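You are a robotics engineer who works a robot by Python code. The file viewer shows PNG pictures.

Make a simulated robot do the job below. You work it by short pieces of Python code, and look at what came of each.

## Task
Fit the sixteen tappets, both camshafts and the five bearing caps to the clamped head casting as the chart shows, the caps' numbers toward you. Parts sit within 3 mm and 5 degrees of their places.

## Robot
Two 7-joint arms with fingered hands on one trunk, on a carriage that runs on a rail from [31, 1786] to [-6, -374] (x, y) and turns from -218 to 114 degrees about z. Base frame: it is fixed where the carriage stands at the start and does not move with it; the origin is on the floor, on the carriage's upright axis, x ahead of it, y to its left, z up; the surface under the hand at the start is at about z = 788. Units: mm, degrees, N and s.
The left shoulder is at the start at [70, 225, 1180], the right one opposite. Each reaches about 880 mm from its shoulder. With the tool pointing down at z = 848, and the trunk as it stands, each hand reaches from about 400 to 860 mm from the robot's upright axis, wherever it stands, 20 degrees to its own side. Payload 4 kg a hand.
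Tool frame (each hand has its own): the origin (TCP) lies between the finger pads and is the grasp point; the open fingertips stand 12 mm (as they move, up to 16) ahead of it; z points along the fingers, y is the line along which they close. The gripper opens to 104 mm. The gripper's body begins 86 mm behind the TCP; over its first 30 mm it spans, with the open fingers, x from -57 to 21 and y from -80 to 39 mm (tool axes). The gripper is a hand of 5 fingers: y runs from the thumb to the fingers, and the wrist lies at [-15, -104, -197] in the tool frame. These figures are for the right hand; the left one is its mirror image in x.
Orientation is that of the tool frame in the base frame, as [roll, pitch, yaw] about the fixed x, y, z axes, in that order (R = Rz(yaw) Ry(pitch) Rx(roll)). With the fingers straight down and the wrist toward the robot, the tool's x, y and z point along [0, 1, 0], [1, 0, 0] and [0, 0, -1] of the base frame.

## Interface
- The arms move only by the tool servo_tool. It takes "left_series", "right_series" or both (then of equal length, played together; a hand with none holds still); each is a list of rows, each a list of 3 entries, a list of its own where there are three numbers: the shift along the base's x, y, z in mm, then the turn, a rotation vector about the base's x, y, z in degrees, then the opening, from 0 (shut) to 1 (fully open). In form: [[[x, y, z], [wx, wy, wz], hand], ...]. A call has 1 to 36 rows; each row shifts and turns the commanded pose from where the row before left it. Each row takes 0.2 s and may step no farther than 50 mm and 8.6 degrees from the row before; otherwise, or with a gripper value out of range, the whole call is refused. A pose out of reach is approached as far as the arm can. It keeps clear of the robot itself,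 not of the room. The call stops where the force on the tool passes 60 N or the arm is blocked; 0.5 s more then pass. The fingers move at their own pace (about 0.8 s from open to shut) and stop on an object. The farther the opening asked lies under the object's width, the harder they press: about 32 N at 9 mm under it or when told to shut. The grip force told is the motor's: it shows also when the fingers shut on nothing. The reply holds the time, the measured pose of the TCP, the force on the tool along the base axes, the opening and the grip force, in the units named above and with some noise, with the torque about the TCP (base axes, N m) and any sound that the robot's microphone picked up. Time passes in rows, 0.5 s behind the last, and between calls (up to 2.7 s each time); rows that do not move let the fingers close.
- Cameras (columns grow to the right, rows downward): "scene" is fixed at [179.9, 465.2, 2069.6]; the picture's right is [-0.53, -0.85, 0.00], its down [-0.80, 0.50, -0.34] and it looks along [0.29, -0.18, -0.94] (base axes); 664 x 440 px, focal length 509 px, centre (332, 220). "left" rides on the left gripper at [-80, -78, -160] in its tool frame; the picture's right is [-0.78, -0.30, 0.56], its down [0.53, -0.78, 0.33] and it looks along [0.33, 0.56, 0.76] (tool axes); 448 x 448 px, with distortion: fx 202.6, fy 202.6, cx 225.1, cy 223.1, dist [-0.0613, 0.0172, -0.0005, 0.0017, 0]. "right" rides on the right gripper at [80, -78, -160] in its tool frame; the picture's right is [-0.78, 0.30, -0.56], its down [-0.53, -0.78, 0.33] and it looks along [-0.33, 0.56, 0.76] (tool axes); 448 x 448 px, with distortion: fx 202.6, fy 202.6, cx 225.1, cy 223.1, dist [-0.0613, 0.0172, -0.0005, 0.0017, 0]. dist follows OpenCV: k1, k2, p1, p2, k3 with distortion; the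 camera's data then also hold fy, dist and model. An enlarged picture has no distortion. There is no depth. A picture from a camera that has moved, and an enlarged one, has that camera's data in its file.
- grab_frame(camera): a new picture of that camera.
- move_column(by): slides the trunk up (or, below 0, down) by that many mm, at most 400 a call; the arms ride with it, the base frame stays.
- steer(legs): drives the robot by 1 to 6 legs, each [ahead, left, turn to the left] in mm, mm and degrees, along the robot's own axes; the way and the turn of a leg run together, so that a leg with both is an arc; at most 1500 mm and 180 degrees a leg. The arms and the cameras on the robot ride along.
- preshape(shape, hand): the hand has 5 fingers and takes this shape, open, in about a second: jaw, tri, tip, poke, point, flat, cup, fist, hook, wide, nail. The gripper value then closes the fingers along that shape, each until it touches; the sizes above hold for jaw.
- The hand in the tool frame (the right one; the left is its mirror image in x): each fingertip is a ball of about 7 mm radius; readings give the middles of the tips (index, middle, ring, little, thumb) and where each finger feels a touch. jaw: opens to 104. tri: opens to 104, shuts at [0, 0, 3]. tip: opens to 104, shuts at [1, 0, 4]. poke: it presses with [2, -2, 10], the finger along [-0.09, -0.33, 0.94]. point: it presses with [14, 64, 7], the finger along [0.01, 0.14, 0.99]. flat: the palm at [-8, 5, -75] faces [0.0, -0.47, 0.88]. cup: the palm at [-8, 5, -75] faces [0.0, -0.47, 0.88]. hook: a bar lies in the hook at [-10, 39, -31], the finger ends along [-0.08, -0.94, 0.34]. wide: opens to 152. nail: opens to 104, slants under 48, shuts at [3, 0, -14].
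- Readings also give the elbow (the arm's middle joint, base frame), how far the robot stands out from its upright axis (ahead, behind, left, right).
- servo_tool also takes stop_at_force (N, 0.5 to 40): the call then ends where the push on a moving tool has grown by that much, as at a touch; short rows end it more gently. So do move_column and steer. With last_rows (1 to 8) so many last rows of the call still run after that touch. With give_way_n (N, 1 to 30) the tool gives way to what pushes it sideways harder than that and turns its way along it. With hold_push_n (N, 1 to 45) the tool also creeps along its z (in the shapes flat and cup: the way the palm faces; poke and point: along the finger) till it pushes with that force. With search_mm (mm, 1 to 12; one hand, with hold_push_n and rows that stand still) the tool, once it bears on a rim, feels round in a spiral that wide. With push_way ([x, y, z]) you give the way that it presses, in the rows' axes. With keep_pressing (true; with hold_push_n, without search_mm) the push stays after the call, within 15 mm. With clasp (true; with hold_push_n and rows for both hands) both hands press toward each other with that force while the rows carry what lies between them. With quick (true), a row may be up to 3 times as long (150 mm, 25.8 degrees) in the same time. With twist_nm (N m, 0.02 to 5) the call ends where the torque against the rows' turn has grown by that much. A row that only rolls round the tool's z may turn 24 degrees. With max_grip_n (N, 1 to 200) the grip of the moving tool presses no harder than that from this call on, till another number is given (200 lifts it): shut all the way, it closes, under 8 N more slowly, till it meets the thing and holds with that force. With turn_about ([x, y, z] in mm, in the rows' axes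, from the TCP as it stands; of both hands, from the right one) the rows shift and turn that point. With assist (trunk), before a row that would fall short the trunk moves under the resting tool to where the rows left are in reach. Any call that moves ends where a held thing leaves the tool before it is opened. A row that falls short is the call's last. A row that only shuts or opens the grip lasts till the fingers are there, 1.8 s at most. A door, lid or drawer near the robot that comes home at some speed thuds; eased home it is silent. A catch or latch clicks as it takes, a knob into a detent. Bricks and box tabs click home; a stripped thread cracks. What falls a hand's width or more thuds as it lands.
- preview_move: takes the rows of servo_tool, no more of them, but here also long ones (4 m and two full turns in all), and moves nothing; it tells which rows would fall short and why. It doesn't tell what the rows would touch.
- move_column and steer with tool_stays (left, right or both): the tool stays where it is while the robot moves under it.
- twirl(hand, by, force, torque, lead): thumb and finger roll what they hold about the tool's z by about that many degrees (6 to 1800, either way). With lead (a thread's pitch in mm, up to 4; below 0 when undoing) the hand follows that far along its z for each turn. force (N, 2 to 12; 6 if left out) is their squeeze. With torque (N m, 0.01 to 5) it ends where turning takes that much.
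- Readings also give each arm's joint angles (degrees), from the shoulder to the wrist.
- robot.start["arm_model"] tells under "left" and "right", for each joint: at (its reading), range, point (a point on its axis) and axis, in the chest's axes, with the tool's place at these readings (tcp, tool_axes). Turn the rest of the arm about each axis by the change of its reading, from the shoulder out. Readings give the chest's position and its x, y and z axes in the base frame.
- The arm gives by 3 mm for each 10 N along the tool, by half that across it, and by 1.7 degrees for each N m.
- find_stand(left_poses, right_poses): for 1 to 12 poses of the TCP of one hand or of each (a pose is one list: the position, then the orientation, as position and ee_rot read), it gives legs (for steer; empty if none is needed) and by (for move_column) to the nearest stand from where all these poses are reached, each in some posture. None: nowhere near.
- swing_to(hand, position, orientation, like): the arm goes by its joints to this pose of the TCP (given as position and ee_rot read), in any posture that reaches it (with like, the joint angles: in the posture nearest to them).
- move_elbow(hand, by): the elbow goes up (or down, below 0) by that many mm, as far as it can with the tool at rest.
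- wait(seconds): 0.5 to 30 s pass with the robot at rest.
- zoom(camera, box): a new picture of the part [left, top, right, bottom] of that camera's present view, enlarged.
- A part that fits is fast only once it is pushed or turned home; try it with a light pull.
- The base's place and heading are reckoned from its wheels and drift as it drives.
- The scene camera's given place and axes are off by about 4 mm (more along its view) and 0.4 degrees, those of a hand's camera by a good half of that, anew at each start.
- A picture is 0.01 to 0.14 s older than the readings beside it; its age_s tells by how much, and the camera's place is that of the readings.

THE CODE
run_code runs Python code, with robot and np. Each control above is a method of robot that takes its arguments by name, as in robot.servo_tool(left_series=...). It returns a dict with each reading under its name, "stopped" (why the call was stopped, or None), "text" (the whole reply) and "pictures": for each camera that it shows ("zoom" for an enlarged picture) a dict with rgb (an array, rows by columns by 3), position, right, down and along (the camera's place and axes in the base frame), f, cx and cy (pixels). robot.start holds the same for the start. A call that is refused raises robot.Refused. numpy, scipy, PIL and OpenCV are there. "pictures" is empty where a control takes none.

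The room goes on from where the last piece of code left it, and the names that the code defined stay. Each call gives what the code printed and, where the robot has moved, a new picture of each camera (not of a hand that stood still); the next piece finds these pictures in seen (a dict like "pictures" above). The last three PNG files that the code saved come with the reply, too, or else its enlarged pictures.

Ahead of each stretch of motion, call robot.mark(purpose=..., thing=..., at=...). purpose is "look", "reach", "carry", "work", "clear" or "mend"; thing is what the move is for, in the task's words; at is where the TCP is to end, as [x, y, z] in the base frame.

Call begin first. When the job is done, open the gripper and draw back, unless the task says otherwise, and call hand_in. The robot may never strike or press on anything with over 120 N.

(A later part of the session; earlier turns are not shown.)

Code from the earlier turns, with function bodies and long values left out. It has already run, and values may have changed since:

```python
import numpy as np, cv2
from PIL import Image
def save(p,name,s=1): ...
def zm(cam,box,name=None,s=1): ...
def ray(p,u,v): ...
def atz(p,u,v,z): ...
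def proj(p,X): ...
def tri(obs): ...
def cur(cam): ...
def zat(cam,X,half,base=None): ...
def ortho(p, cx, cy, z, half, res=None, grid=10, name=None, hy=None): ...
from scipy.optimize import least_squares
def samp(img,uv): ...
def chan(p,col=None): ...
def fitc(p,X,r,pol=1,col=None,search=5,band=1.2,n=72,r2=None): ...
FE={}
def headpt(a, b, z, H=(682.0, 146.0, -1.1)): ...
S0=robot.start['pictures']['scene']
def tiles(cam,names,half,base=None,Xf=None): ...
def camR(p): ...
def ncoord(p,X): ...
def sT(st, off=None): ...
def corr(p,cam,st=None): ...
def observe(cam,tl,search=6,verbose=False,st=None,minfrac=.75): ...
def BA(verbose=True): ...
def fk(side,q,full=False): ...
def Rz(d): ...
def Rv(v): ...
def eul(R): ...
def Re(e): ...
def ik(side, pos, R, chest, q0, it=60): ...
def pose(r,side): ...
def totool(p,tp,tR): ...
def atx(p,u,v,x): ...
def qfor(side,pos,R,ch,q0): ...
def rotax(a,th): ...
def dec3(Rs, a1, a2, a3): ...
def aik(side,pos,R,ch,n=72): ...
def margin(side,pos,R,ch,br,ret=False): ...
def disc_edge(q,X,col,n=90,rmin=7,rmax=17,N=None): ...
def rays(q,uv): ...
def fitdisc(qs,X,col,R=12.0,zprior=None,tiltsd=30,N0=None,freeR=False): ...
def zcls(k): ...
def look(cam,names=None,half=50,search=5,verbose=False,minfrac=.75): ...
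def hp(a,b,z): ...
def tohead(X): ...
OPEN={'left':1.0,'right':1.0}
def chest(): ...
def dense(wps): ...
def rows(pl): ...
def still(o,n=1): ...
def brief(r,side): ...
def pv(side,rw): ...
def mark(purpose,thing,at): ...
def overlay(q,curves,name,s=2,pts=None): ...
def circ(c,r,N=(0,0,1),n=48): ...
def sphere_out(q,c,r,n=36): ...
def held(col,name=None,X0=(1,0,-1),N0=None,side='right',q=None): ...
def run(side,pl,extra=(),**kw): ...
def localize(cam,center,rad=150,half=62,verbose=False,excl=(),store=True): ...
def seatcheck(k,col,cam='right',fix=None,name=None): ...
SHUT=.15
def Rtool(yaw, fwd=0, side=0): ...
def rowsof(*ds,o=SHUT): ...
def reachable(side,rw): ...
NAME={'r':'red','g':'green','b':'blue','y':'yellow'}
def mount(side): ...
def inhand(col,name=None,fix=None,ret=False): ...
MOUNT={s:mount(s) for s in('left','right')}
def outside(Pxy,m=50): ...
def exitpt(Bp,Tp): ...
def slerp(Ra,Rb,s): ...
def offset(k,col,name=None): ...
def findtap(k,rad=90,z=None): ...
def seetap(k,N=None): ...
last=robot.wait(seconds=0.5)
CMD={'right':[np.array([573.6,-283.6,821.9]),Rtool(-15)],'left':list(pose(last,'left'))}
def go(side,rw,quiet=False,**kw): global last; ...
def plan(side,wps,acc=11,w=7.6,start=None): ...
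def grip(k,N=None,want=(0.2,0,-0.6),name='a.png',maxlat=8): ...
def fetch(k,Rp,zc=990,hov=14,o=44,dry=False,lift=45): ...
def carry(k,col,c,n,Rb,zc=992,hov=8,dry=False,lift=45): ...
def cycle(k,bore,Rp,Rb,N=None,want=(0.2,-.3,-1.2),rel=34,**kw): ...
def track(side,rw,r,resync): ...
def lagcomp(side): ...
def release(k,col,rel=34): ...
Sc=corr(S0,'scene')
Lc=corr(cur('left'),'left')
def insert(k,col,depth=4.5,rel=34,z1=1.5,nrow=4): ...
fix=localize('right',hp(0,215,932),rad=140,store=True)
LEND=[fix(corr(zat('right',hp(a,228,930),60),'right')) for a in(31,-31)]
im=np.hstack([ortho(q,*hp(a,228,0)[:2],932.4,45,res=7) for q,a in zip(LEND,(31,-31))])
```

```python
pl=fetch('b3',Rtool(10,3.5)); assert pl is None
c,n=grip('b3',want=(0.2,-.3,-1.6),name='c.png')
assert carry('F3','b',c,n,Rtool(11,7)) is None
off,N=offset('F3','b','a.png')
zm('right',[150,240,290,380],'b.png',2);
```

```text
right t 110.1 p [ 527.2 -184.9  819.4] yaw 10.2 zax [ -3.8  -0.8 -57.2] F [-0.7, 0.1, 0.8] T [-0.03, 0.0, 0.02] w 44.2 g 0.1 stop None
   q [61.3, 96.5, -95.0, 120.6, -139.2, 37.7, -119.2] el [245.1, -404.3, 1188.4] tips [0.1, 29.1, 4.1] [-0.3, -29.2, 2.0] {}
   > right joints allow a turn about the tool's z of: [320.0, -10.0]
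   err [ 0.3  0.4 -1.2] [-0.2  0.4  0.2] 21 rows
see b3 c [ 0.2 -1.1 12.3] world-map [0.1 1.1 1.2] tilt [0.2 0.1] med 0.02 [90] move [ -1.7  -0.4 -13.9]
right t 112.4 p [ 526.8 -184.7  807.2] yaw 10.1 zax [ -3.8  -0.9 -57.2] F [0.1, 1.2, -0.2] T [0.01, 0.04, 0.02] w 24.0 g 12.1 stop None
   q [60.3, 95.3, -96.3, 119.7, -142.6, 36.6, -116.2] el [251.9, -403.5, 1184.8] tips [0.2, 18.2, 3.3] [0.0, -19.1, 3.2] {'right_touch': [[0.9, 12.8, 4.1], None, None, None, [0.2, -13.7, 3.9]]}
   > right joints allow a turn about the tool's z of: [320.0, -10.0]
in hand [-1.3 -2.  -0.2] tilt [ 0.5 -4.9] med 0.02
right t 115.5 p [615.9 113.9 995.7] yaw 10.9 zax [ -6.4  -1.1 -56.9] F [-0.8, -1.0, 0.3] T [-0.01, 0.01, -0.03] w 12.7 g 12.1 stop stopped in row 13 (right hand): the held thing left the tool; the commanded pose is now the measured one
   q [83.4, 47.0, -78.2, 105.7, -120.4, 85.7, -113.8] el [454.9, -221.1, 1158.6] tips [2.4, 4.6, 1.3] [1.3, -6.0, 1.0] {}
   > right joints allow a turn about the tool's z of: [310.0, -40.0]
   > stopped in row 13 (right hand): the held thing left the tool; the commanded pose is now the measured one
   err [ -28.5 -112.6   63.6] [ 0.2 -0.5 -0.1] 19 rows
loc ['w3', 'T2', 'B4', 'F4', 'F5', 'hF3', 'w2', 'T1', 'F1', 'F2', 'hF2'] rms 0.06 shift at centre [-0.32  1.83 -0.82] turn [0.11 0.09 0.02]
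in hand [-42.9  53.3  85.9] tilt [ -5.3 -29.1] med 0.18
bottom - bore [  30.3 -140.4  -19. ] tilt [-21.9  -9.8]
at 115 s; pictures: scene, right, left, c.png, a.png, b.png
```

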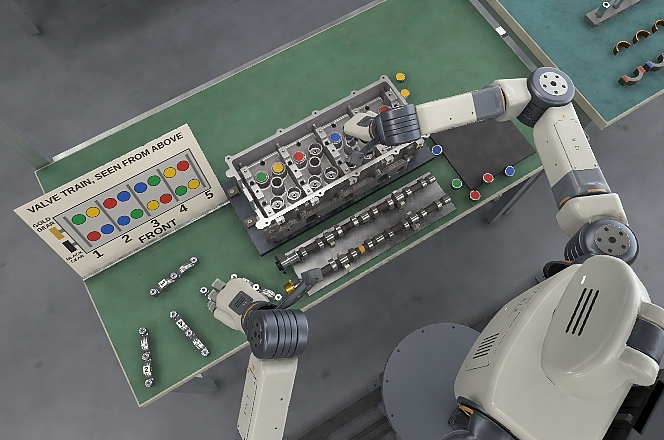

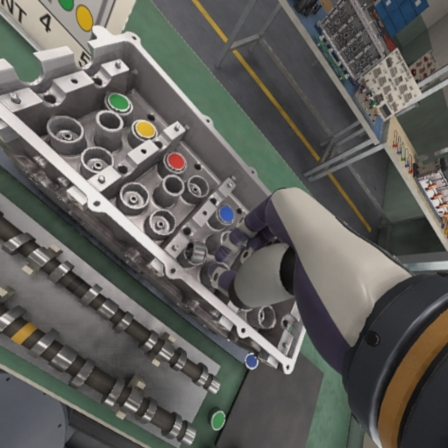

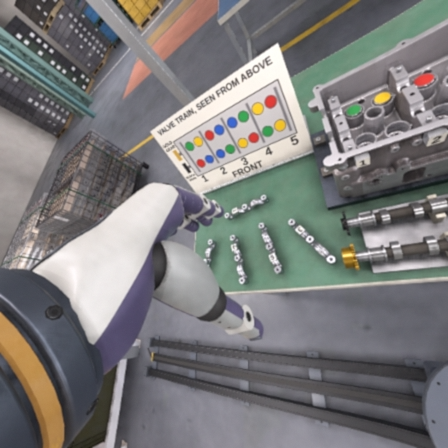

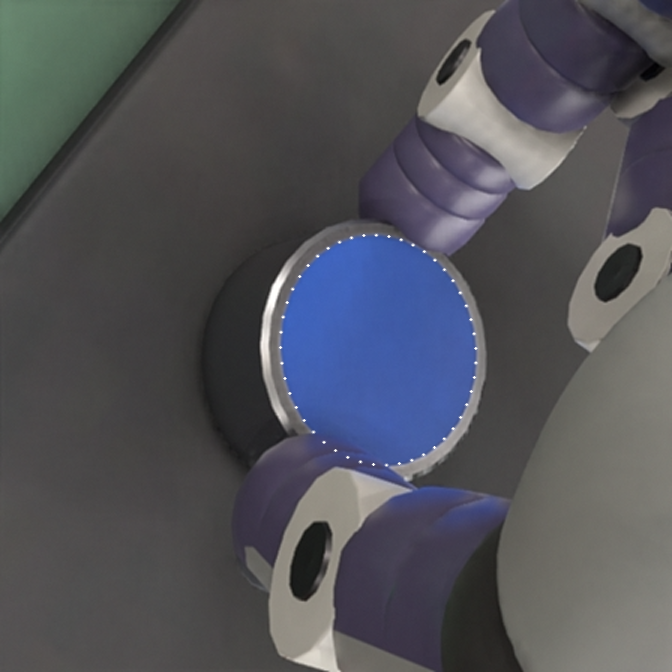

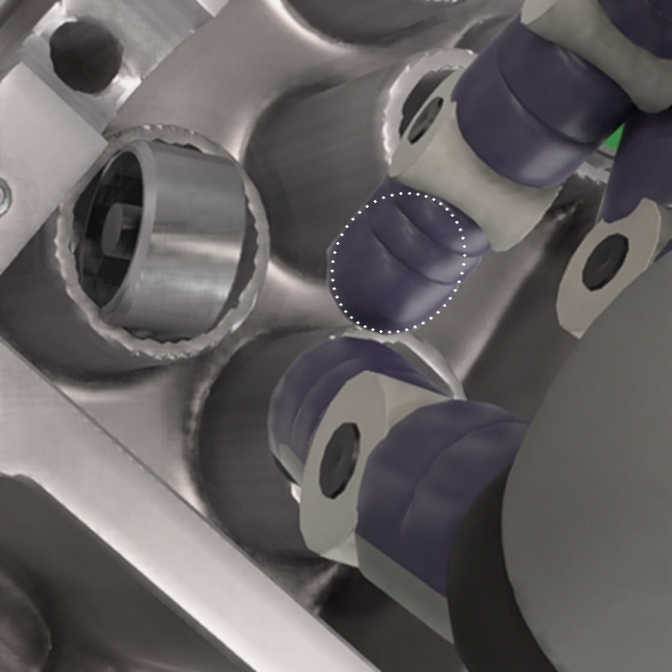

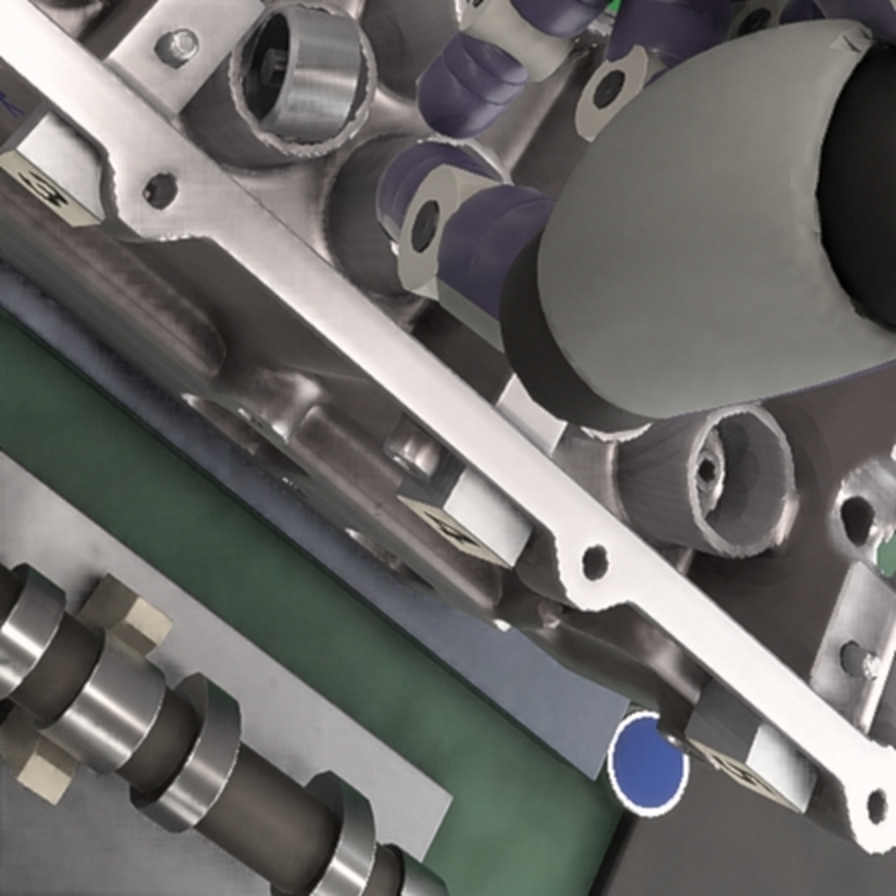

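```python
B=FE['F5']['X']
fix=localize('right',B,rad=150,excl=['F5'])
qa=fix(corr(zat('right',B+[0,0,5],37.5),'right')); qs=corr(zat('scene',B,37),'scene'); ql=corr(zat('left',B,37.5),'left')
def crop(q,X,half,size=800):
    u,v=proj(q,X)[0]; s=q['f']*half/((X-q['position'])@q['along']); k=size/(2*s)
    M=np.array([[k,0,-k*(u-s)+.5*k-.5],[0,k,-k*(v-s)+.5*k-.5]])
    p=dict(q); p['rgb']=cv2.warpAffine(np.ascontiguousarray(q['rgb']).astype(np.uint8),M,(size,size),flags=cv2.INTER_CUBIC); p['f']=q['f']*k; p['cx']=(q['cx']-(u-s))*k; p['cy']=(q['cy']-(v-s))*k; return p
qa=crop(qa,B+[0,0,5],32); qs=crop(qs,B+[0,0,5],32); ql=crop(ql,B+[0,0,5],40)
for q,nm in((qa,'a.png'),(qs,'b.png'),(ql,'c.png')): overlay(q,[(circ(B,15.35),(255,0,0))],nm,s=1)
print(B,qa['position'],qs['position'])
```

```text
loc ['w3', 'T2', 'B4', 'F4', 'hF3', 'hF4', 'w2', 'F3', 'hF2', 'hB3'] rms 0.04 shift at centre [-0.19  1.82 -1.04] turn [0.06 0.02 0.03]
[640.2 117.3 908.5] [ 543.3  182.5 1163.8] [ 182.5  464.4 2069.7]
at 115 s; pictures: a.png, b.png, c.png
```

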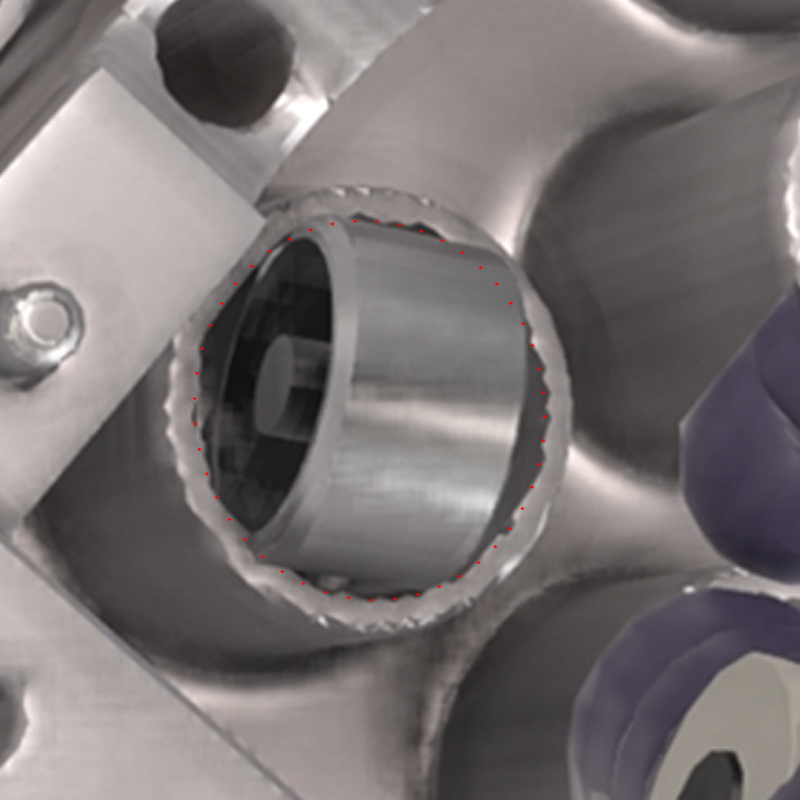

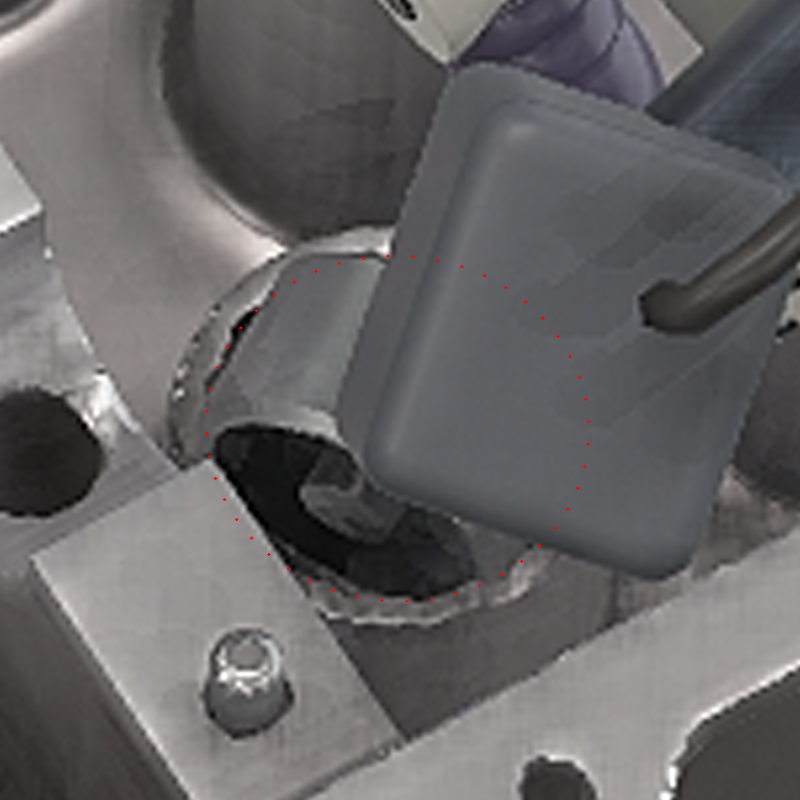

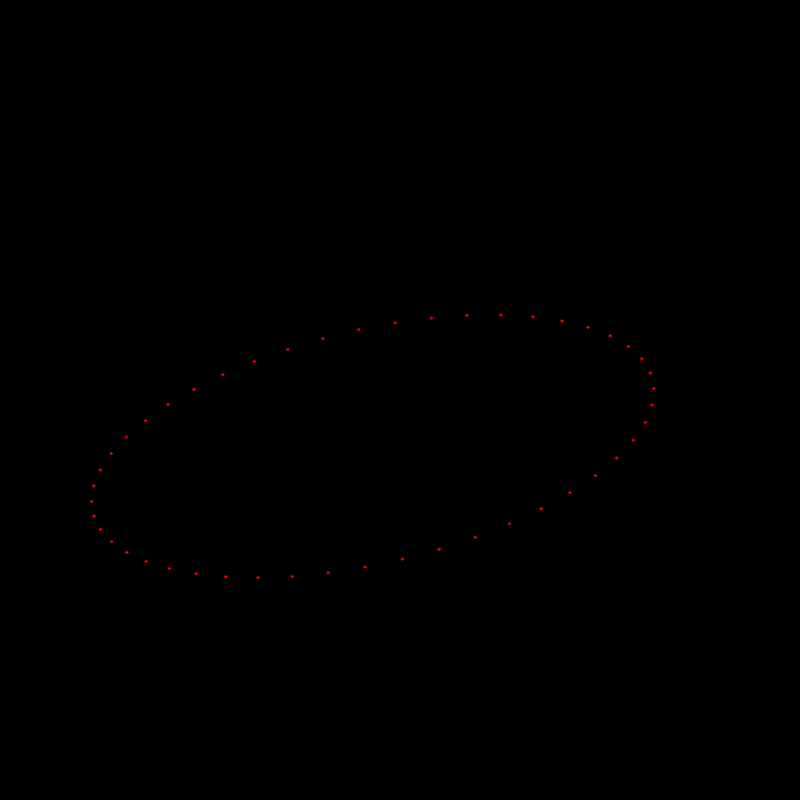

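```python
PT=[(qa,0,None,[(305,237),(330,280),(333,340),(325,410),(300,480),(255,532),(228,505),(222,400),(240,320),(270,260)]),
(qa,1.2,13.9,[(347,228),(357,280),(353,370),(345,440),(320,520),(290,555)]),
(qa,14.8,13.9,[(520,270),(530,340),(520,430),(495,505),(470,550)]),
(qs,0,None,[(216,440),(240,426),(300,425),(235,490),(280,545),(350,585),(420,598),(470,575)])]
def axv(az,el): az,el=np.radians([az,el]); return np.array([np.cos(el)*np.cos(az),np.cos(el)*np.sin(az),np.sin(el)])
def res(v):
    u=axv(v[3],v[4]); o=[]
    for q,h,r_,pts in PT:
        C=proj(q,circ(v[:3]+u*(h-8),r_ or v[5],u,720))
        for p in pts: o.append(np.linalg.norm(C-p,axis=1).min()/12.5/.3)
    return np.r_[o,(v[:2]-B[:2])/1.5,(v[5]-11.7)/.5]
f=least_squares(res,np.r_[B+[0,0,5],-60,0,11.7],diff_step=None,x_scale=1,loss='soft_l1',method='trf',jac='3-point'); v=f.x
from scipy.optimize import minimize
v=minimize(lambda v:np.sum(res(v)**2),v,method='Powell').x
print(v,v[:3]-B,res(v)); u=axv(v[3],v[4]); CT=v[:3]
for q,nm in((qa,'a.png'),(qs,'b.png')): overlay(q,[(circ(CT-8*u,v[5],u),(255,0,0)),(circ(CT-6.8*u,13.9,u),(255,255,0)),(circ(CT+6.8*u,13.9,u),(0,255,255))],nm,s=1)
```

```text
[638.8 119.4 913.1 -57.9  -0.1  11.6] [-1.4  2.1  4.6] [ 0.   0.5  0.7  0.3  0.6  0.3  0.1  0.2  0.2  0.4  0.2  1.1  1.8  0.3  1.5  0.9  2.3  1.6  0.9  0.1  0.2  0.4  0.2  0.7  1.5  1.3  2.   1.   1.  -0.9  1.4
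 -0.3]
at 115 s; pictures: a.png, b.png
```

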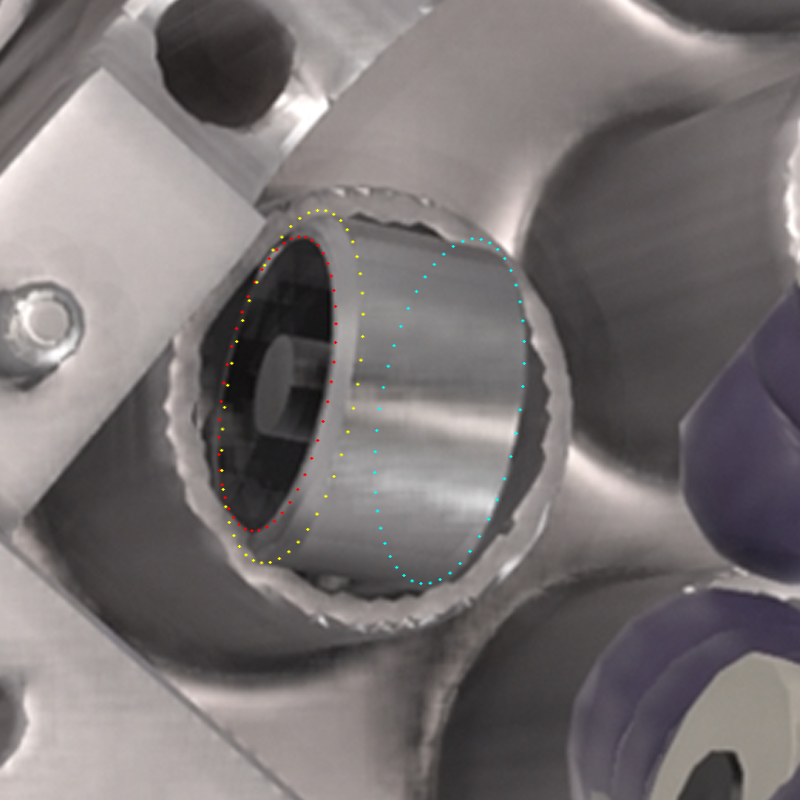

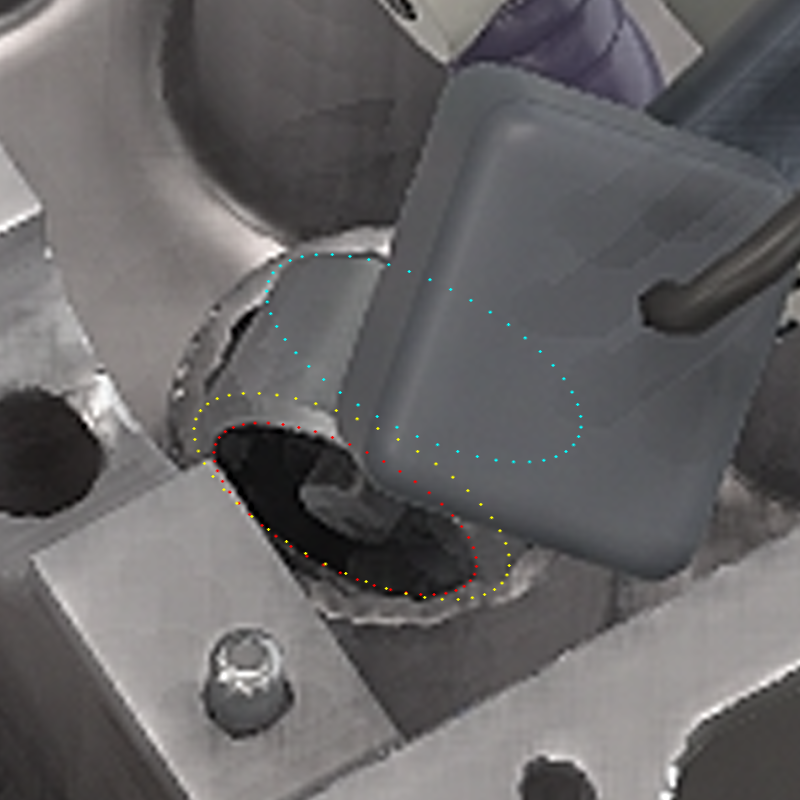

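```python
CMD['right']=list(pose(last,'right')); OPEN['right']=SHUT
Rp=Rtool(31,0,-25); print(Rp.T)
G=B+[0,0,6]-Rp@[0,-.7,3]
Hh=G+[0,0,16]
pl=plan('right',[dict(p=Hh+[6,-9,40],R=Rp,o=37/104,b=20),dict(p=Hh,v=14)])
print(pl['P']); 
if reachable('right',rows(pl)):
    mark('mend','blue tappet',Hh); run('right',pl)
    fix=localize('right',B,rad=150,excl=['F5'])
    qb=fix(corr(zat('right',B+[0,0,10],37.5),'right'))
    overlay(qb,[(circ(B,15.35),(255,0,0)),(circ(CT-8*u,v[5],u),(255,0,0)),(circ(CT-6.8*u,13.9,u),(255,255,0)),(circ(CT+6.8*u,13.9,u),(0,255,255))],'a.png')
    zm('scene',[310,110,421,184],'b.png',1.5)
```

```text
[[-0.5  0.8  0.4]
 [ 0.9  0.5  0. ]
 [-0.2  0.4 -0.9]]
[[615.9 113.9 995.7]
 [617.8 113.5 994.4]
 [621.4 112.8 991.8]
 [626.8 111.7 987.9]
 [633.7 110.4 982.9]
 [638.8 109.6 977.7]
 [641.6 109.4 973.5]
 [643.8 109.7 968.1]
 [644.6 111.8 954.6]
 [642.6 114.8 941.3]
 [641.4 116.6 933.2]]
right t 118.0 p [640.8 118.5 931.6] yaw 31.1 zax [-12.5  20.4 -52.1] F [-0.8, -1.8, 0.6] T [0.02, -0.03, -0.01] w 35.0 g 0.1 stop None
   q [66.4, 57.2, -71.4, 96.6, -99.9, 46.8, -146.4] el [414.1, -277.7, 1110.1] tips [0.0, 24.0, 3.9] [-0.1, -26.2, 3.1] {'right_touch': [[3.0, 32.0, 5.1], None, None, None, None]}
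   > right joints allow a turn about the tool's z of: [170.0, -10.0]
   err [-0.6  1.9 -1.6] [-0.4  0.   0.2] 10 rows
loc ['w2', 'T2', 'F3', 'B4', 'F4', 'F7', 'hB3', 'hF2', 'hF3', 'hF4'] rms 0.09 shift at centre [-0.86  0.38  2.51] turn [ 0.03  0.09 -0.06]
at 118 s; pictures: scene, right, left, a.png, b.png
```

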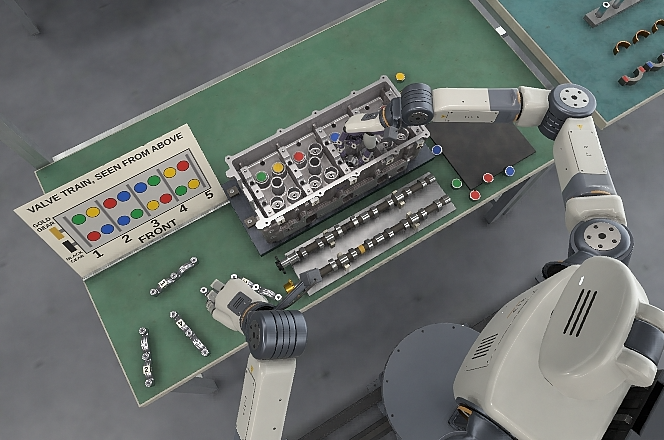

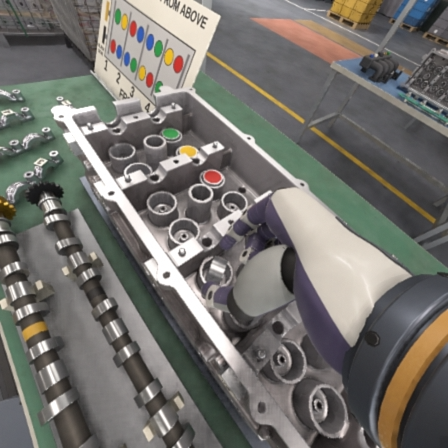

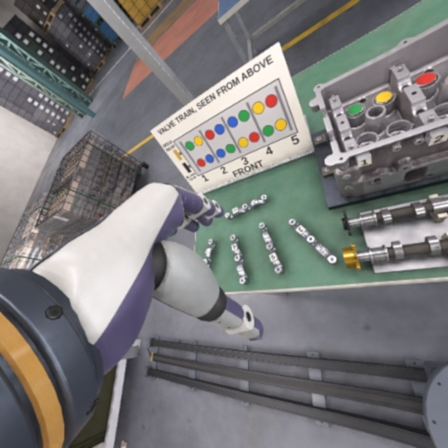

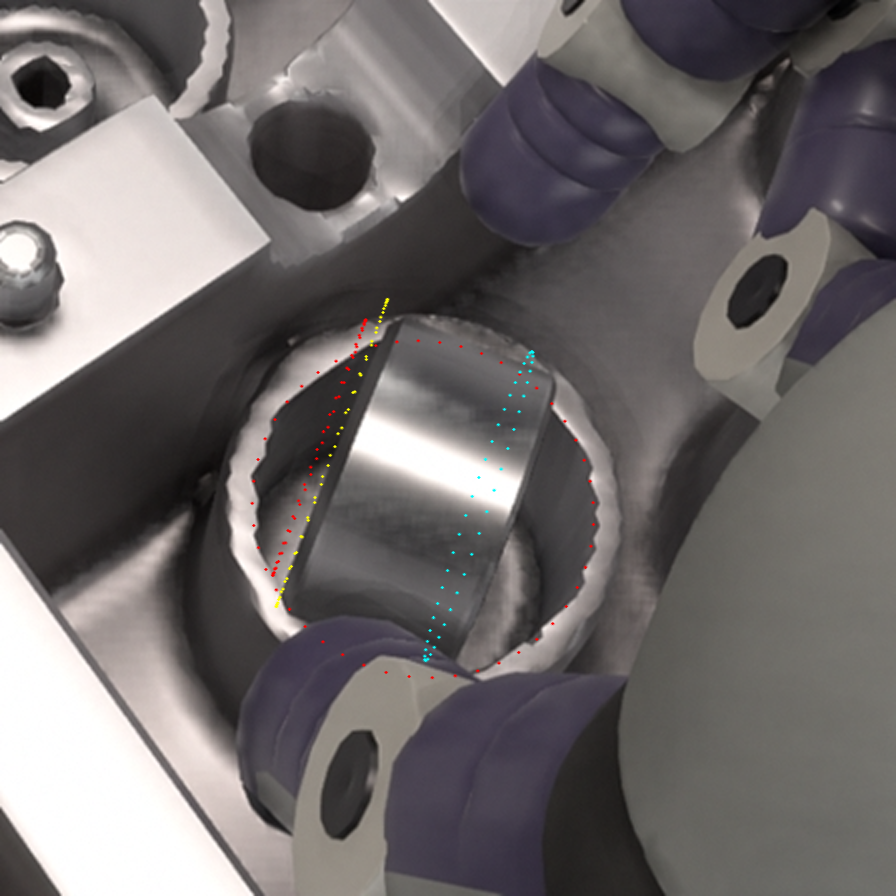

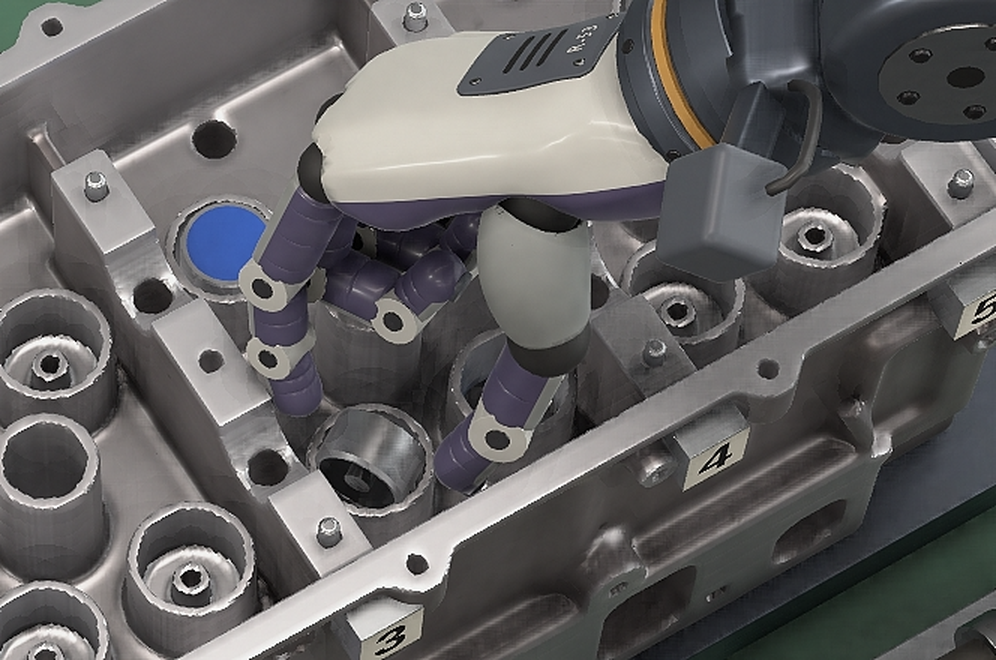

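```python
def truetcp(fix,side='right'):
    q=fix(corr(cur(side),side)); Rt=camR(q)@MOUNT[side][1].T; return q['position']-Rt@MOUNT[side][0],Rt
tt,Rt=truetcp(fix); print(tt,pose(last,'right')[0],CMD['right'][0])
Rp=Rtool(26,0,-25); G=B+u*1.0+[0,0,5.6]-Rp@[0,-1.5,3.3]
dl=G-tt; print(G,dl)
c0=CMD['right'][0]
pl=plan('right',[dict(p=c0+[dl[0],dl[1],-5],R=Rp,o=33/104,b=3,v=4),dict(p=c0+dl,v=4)],w=3)
mark('mend','blue tappet',G); run('right',pl,stop_at_force=4)
fix=localize('right',B,rad=150,excl=['F5']); tt,Rt=truetcp(fix)
print('balls-bore',np.array(last['right_fingertips'])[[0,4]]@Rt.T+tt-B)
qb=fix(corr(zat('right',B+[0,0,5],37.5),'right')); overlay(qb,[(circ(B,15.35),(255,0,0))],'a.png')
zm('scene',[300,115,411,189],'b.png',1.5);
```

```text
[640.5 118.6 934. ] [640.8 118.5 931.6] [641.2 117.4 932.6]
[642.6 115.9 917.1] [  2.2  -2.7 -16.9]
right t 120.2 p [642.7 117.5 915.3] yaw 25.8 zax [-10.5  21.5 -52.1] F [0.1, -0.1, -0.5] T [0.0, -0.01, -0.06] w 34.8 g 0.0 stop None
   q [64.6, 57.4, -72.2, 98.1, -107.4, 44.8, -137.2] el [408.5, -277.5, 1104.6] tips [0.0, 24.0, 3.9] [0.3, -25.0, 2.4] {}
   > right joints allow a turn about the tool's z of: [180.0, -10.0]
   err [-0.6  2.8 -0.4] [-0.3 -0.  -0.2] 8 rows
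loc ['w2', 'w3', 'T2', 'F3', 'B4', 'F4', 'hF4', 'hF2', 'hF3', 'hB3'] rms 0.08 shift at centre [-0.09  1.6   0.97] turn [0.09 0.07 0.02]
balls-bore [[ 23.8  12.5   3.9]
 [-20.   -9.3   5.5]]
at 120 s; pictures: scene, right, a.png, b.png
```

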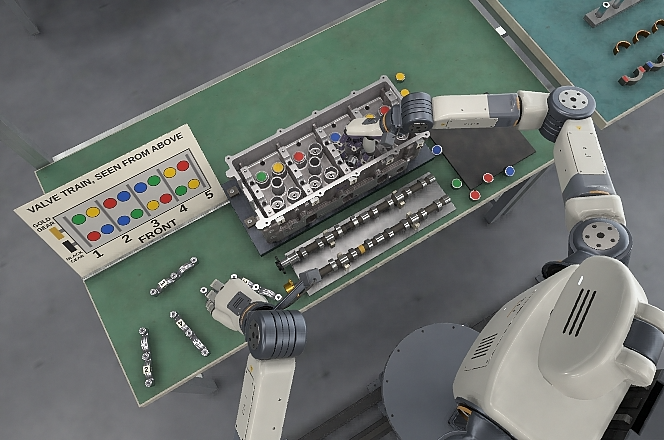

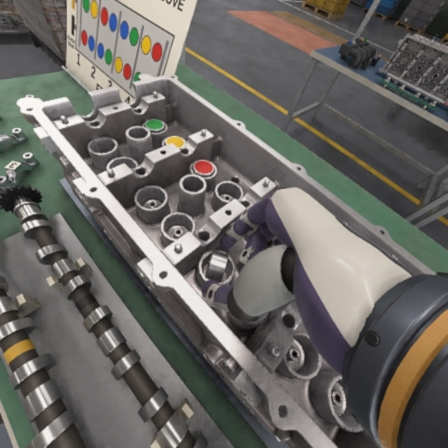

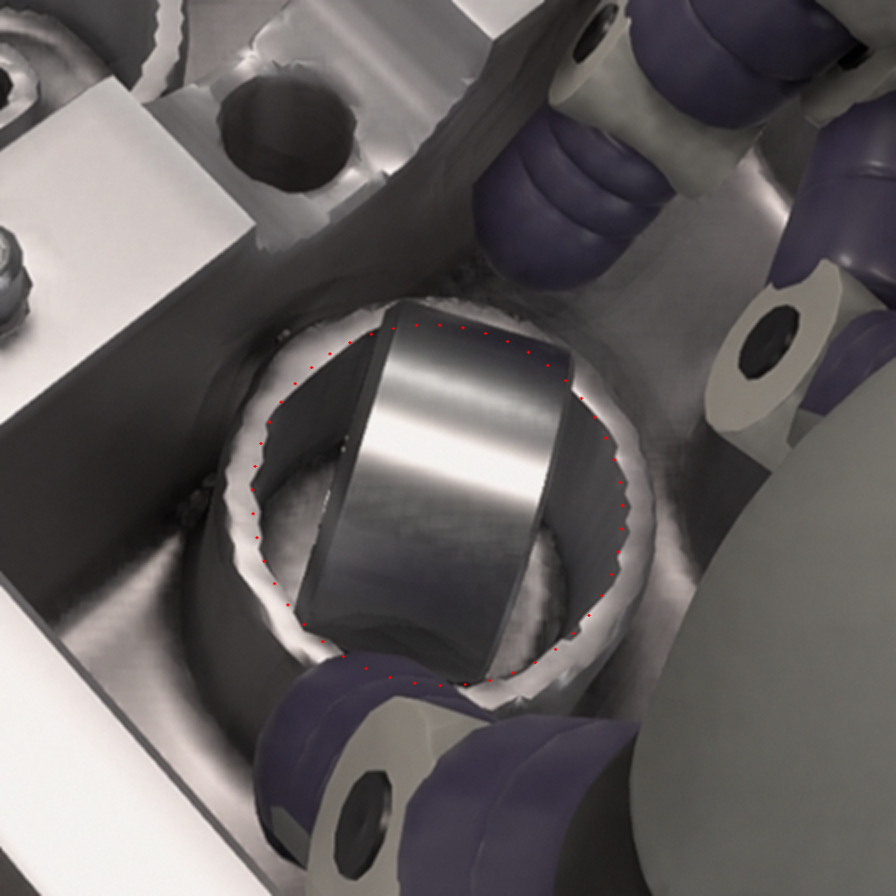

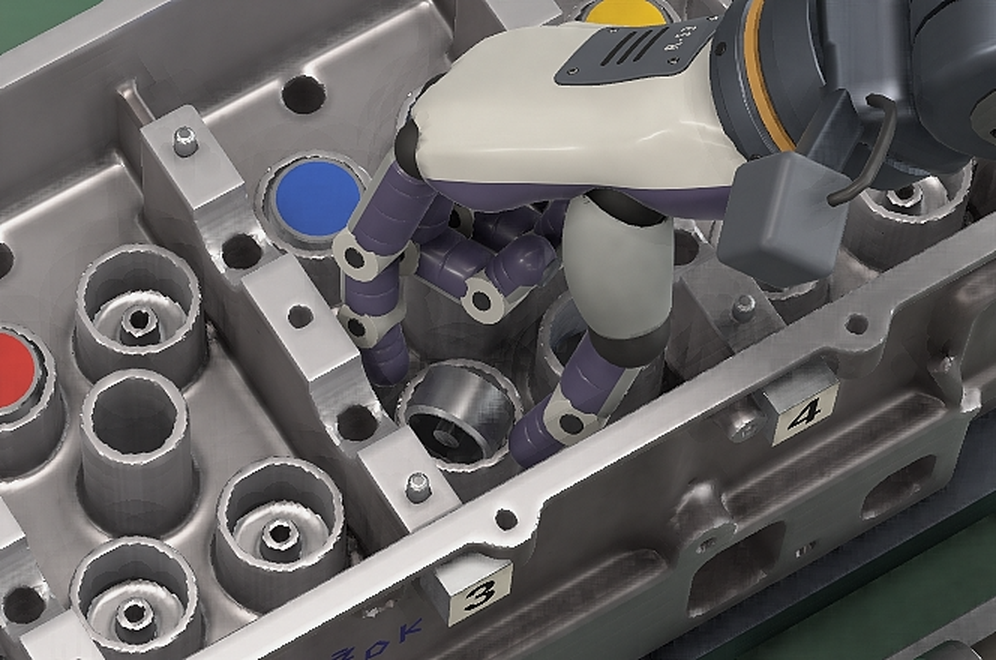

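```python
mark('mend','blue tappet',tt+[-1.5,-1.7,.8])
r=go('right',rowsof([-1.3,-1.5,.7],o=33/104)+still(.12),max_grip_n=18)
fix=localize('right',B,rad=150,excl=['F5']); tt,Rt=truetcp(fix)
print('balls-bore',np.array(last['right_fingertips'])[[0,4]]@Rt.T+tt-B)
qb=fix(corr(zat('right',B+[0,0,5],37.5),'right')); overlay(qb,[(circ(B,15.35),(255,0,0))],'a.png')
zm('scene',[300,115,411,189],'b.png',1.5);
```

```text
right t 121.3 p [643.5 115.6 917.3] yaw 25.8 zax [-10.5  21.5 -52.1] F [2.0, 0.4, 1.3] T [0.02, -0.02, -0.02] w 23.4 g 8.2 stop None
   q [64.6, 57.7, -72.1, 98.4, -107.3, 44.8, -137.2] el [410.2, -282.0, 1106.3] tips [-0.4, 17.8, 3.9] [-0.2, -17.8, 3.3] {'right_touch': [[-0.6, 14.9, 7.0], None, None, None, [-1.1, -13.9, 5.4]]}
   > right joints allow a turn about the tool's z of: [180.0, -10.0]
loc ['w2', 'w3', 'T2', 'F3', 'B4', 'F4', 'F7', 'hF4', 'hF2', 'hF3', 'hB3'] rms 0.08 shift at centre [-1.1  0.3  1. ] turn [0.06 0.11 0.03]
balls-bore [[ 17.7   8.2   5.2]
 [-14.2  -7.5   5.9]]
at 121 s; pictures: scene, right, a.png, b.png
```

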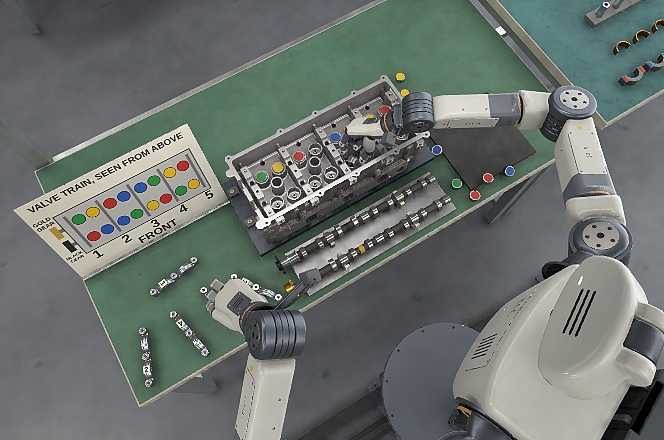

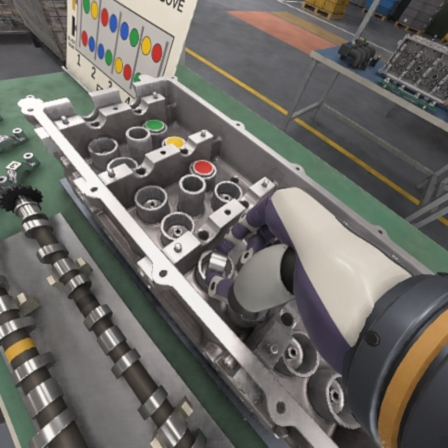

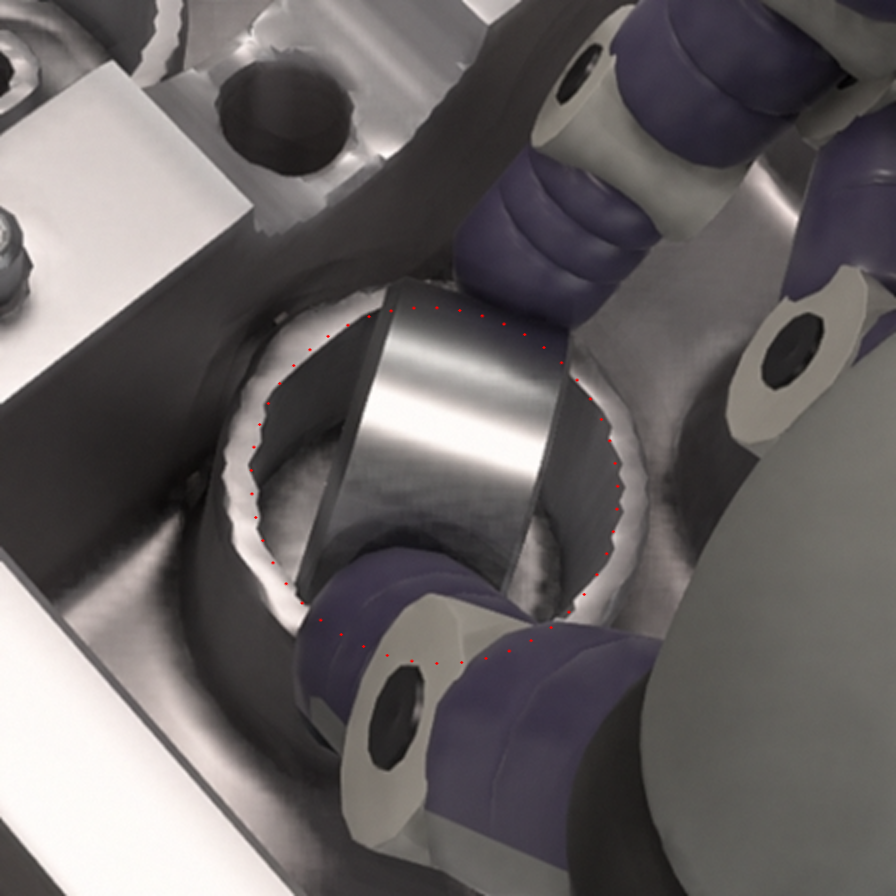

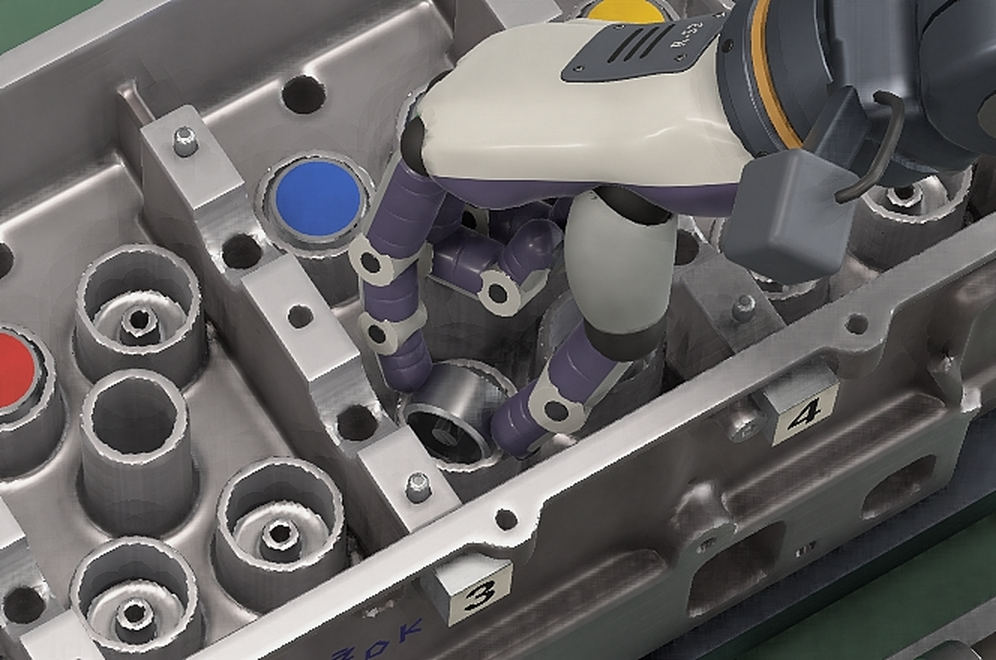

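```python
mark('mend','blue tappet',tt+[0,0,14])
r=go('right',rowsof([0,0,1.5],[0,0,1.5],[0,0,2],[0,0,3],[0,0,3],[0,0,3],o=.12),max_grip_n=18,stop_at_force=20)
fix=localize('right',B,rad=150,excl=['F5']); tt,Rt=truetcp(fix)
print('balls-bore',np.array(last['right_fingertips'])[[0,4]]@Rt.T+tt-B)
qb=fix(corr(zat('right',B+[0,0,12],37.5),'right')); overlay(qb,[(circ(B,15.35),(255,0,0))],'a.png')
qs=corr(zat('scene',B,37),'scene'); qs=crop(qs,B+[0,0,18],36); overlay(qs,[],'b.png',s=1);
```

```text
right t 123.4 p [642.8 115.8 929.2] yaw 25.8 zax [-10.5  21.7 -52. ] F [-0.4, -0.3, 0.9] T [-0.02, 0.0, 0.02] w 14.0 g 10.8 stop stopped in row 6 (right hand): the held thing left the tool; the commanded pose is now the measured one
   q [65.8, 57.9, -71.5, 98.9, -106.5, 46.3, -137.2] el [408.9, -281.6, 1108.5] tips [1.9, 5.3, 1.3] [1.5, -6.1, -0.3] {}
   > right joints allow a turn about the tool's z of: [180.0, -10.0]
   > stopped in row 6 (right hand): the held thing left the tool; the commanded pose is now the measured one
loc ['w2', 'w3', 'T2', 'B4', 'F4', 'F7', 'F3', 'hF2', 'hF3', 'hF4', 'hB3'] rms 0.08 shift at centre [-1.18 -0.58  0.29] turn [-0.04  0.11 -0.  ]
balls-bore [[ 6.5  3.6 20.7]
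 [-3.3 -2.4 22. ]]
at 123 s; pictures: scene, right, a.png, b.png
```

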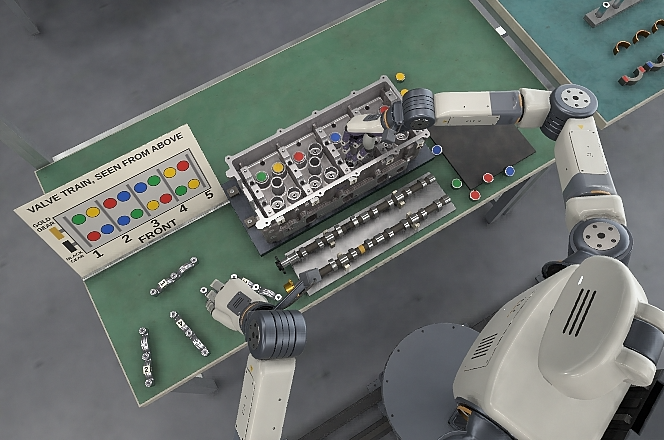

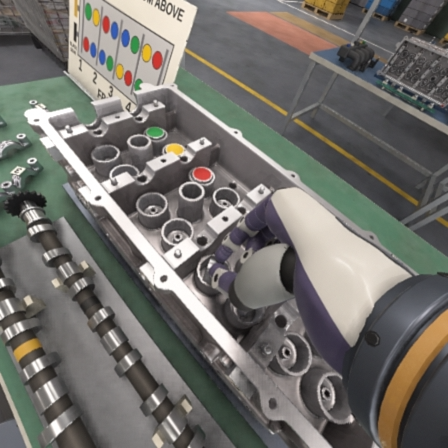

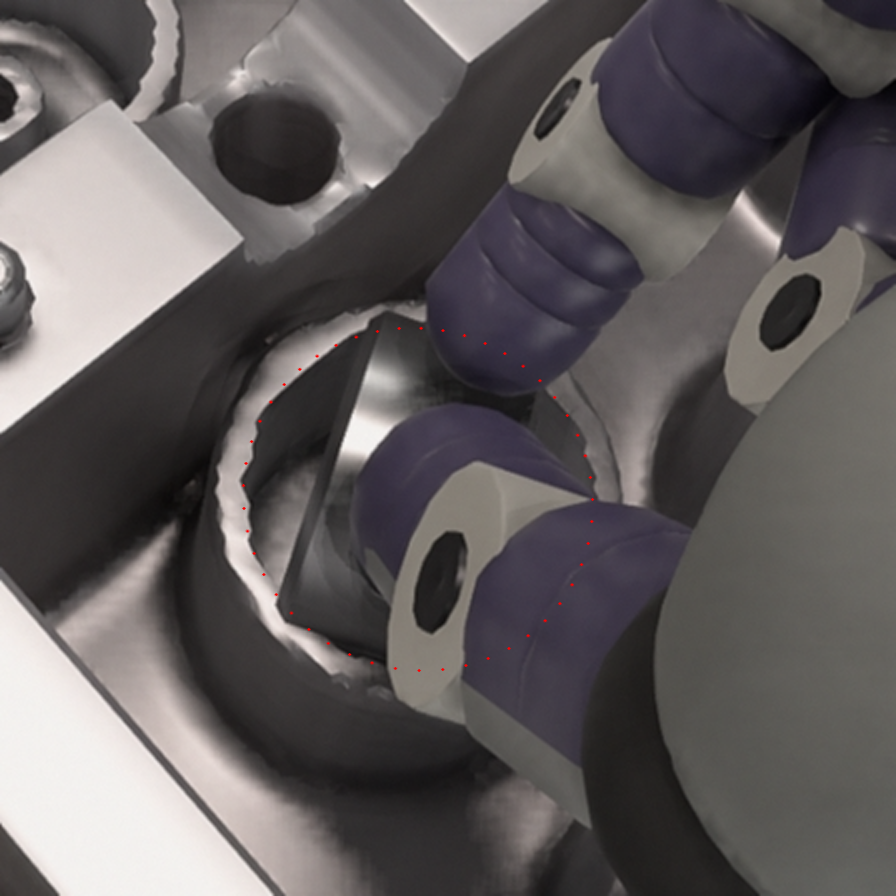

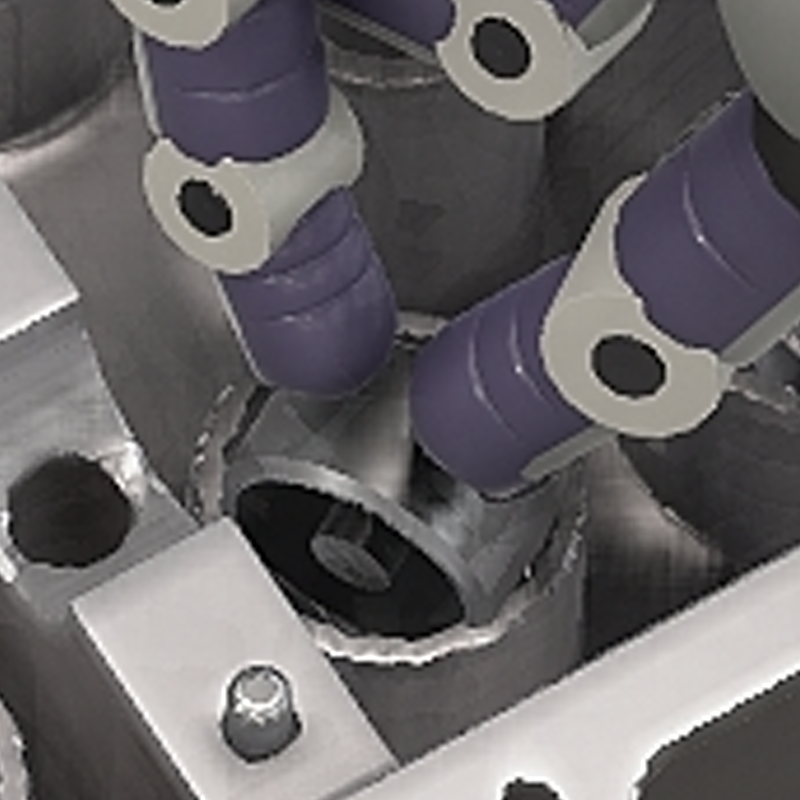

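```python
Rp=Rtool(-38,0,-15); G=B+[0,0,8]-Rp@[0,-.7,3.3]; c0,Rc=CMD['right']
Hh=G+[0,0,15]
pl=plan('right',[dict(p=c0+[0,-3,14],R=slerp(Rc,Rp,.15),o=23/104,b=8),dict(p=Hh+[0,0,9],R=Rp,b=5),dict(p=Hh,v=6)])
print(pl['P'])
if reachable('right',rows(pl)):
    mark('mend','blue tappet',Hh); run('right',pl)
    fix=localize('right',B,rad=150,excl=['F5']); tt,Rt=truetcp(fix)
    print('balls-bore',np.array(last['right_fingertips'])[[0,4]]@Rt.T+tt-B)
    qb=fix(corr(zat('right',B+[0,0,8],37.5),'right')); CT=B+[-.15,.25,1.4]
    overlay(qb,[(circ(B,15.35),(255,0,0)),(circ(CT-8*u,11.6,u),(255,0,0)),(circ(CT-6.8*u,13.9,u),(255,255,0)),(circ(CT+6.8*u,13.9,u),(0,255,255))],'a.png')
    zm('scene',[300,115,411,189],'b.png',1.5)
```

```text
[[642.8 115.8 929.2]
 [642.8 115.2 932. ]
 [642.8 114.1 937.4]
 [642.6 113.3 942.5]
 [642.3 113.5 943. ]
 [642.  113.9 943.3]
 [641.6 114.3 943.4]
 [641.3 114.8 943.5]
 [640.9 115.2 943.4]
 [640.7 115.6 943.3]
 [640.5 115.8 943.1]
 [640.4 115.9 942.9]
 [640.2 116.2 940.3]
 [640.2 116.2 934.7]]
right t 126.4 p [640.2 116.3 934.4] yaw -38.0 zax [  9.   11.8 -55.3] F [0.6, -0.5, 0.4] T [-0.03, 0.01, -0.02] w 18.7 g 0.0 stop None
   q [72.7, 40.5, -78.2, 105.1, -141.7, 100.3, -59.2] el [456.9, -185.2, 1104.9] tips [0.0, 17.6, 4.5] [0.3, -19.6, 2.3] {}
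   > right joints allow a turn about the tool's z of: [260.0, -90.0]
   err [ 0.   0.1 -0.3] [0.1 0.2 0. ] 13 rows
loc ['w3', 'T2', 'B4', 'F4', 'w2', 'F3', 'hB3', 'hF2'] rms 0.03 shift at centre [ 0.7  -2.14  0.68] turn [-0.04 -0.03 -0.05]
balls-bore [[ 16.2 -11.6  22.5]
 [-13.3  11.   24.7]]
at 126 s; pictures: scene, right, a.png, b.png
```

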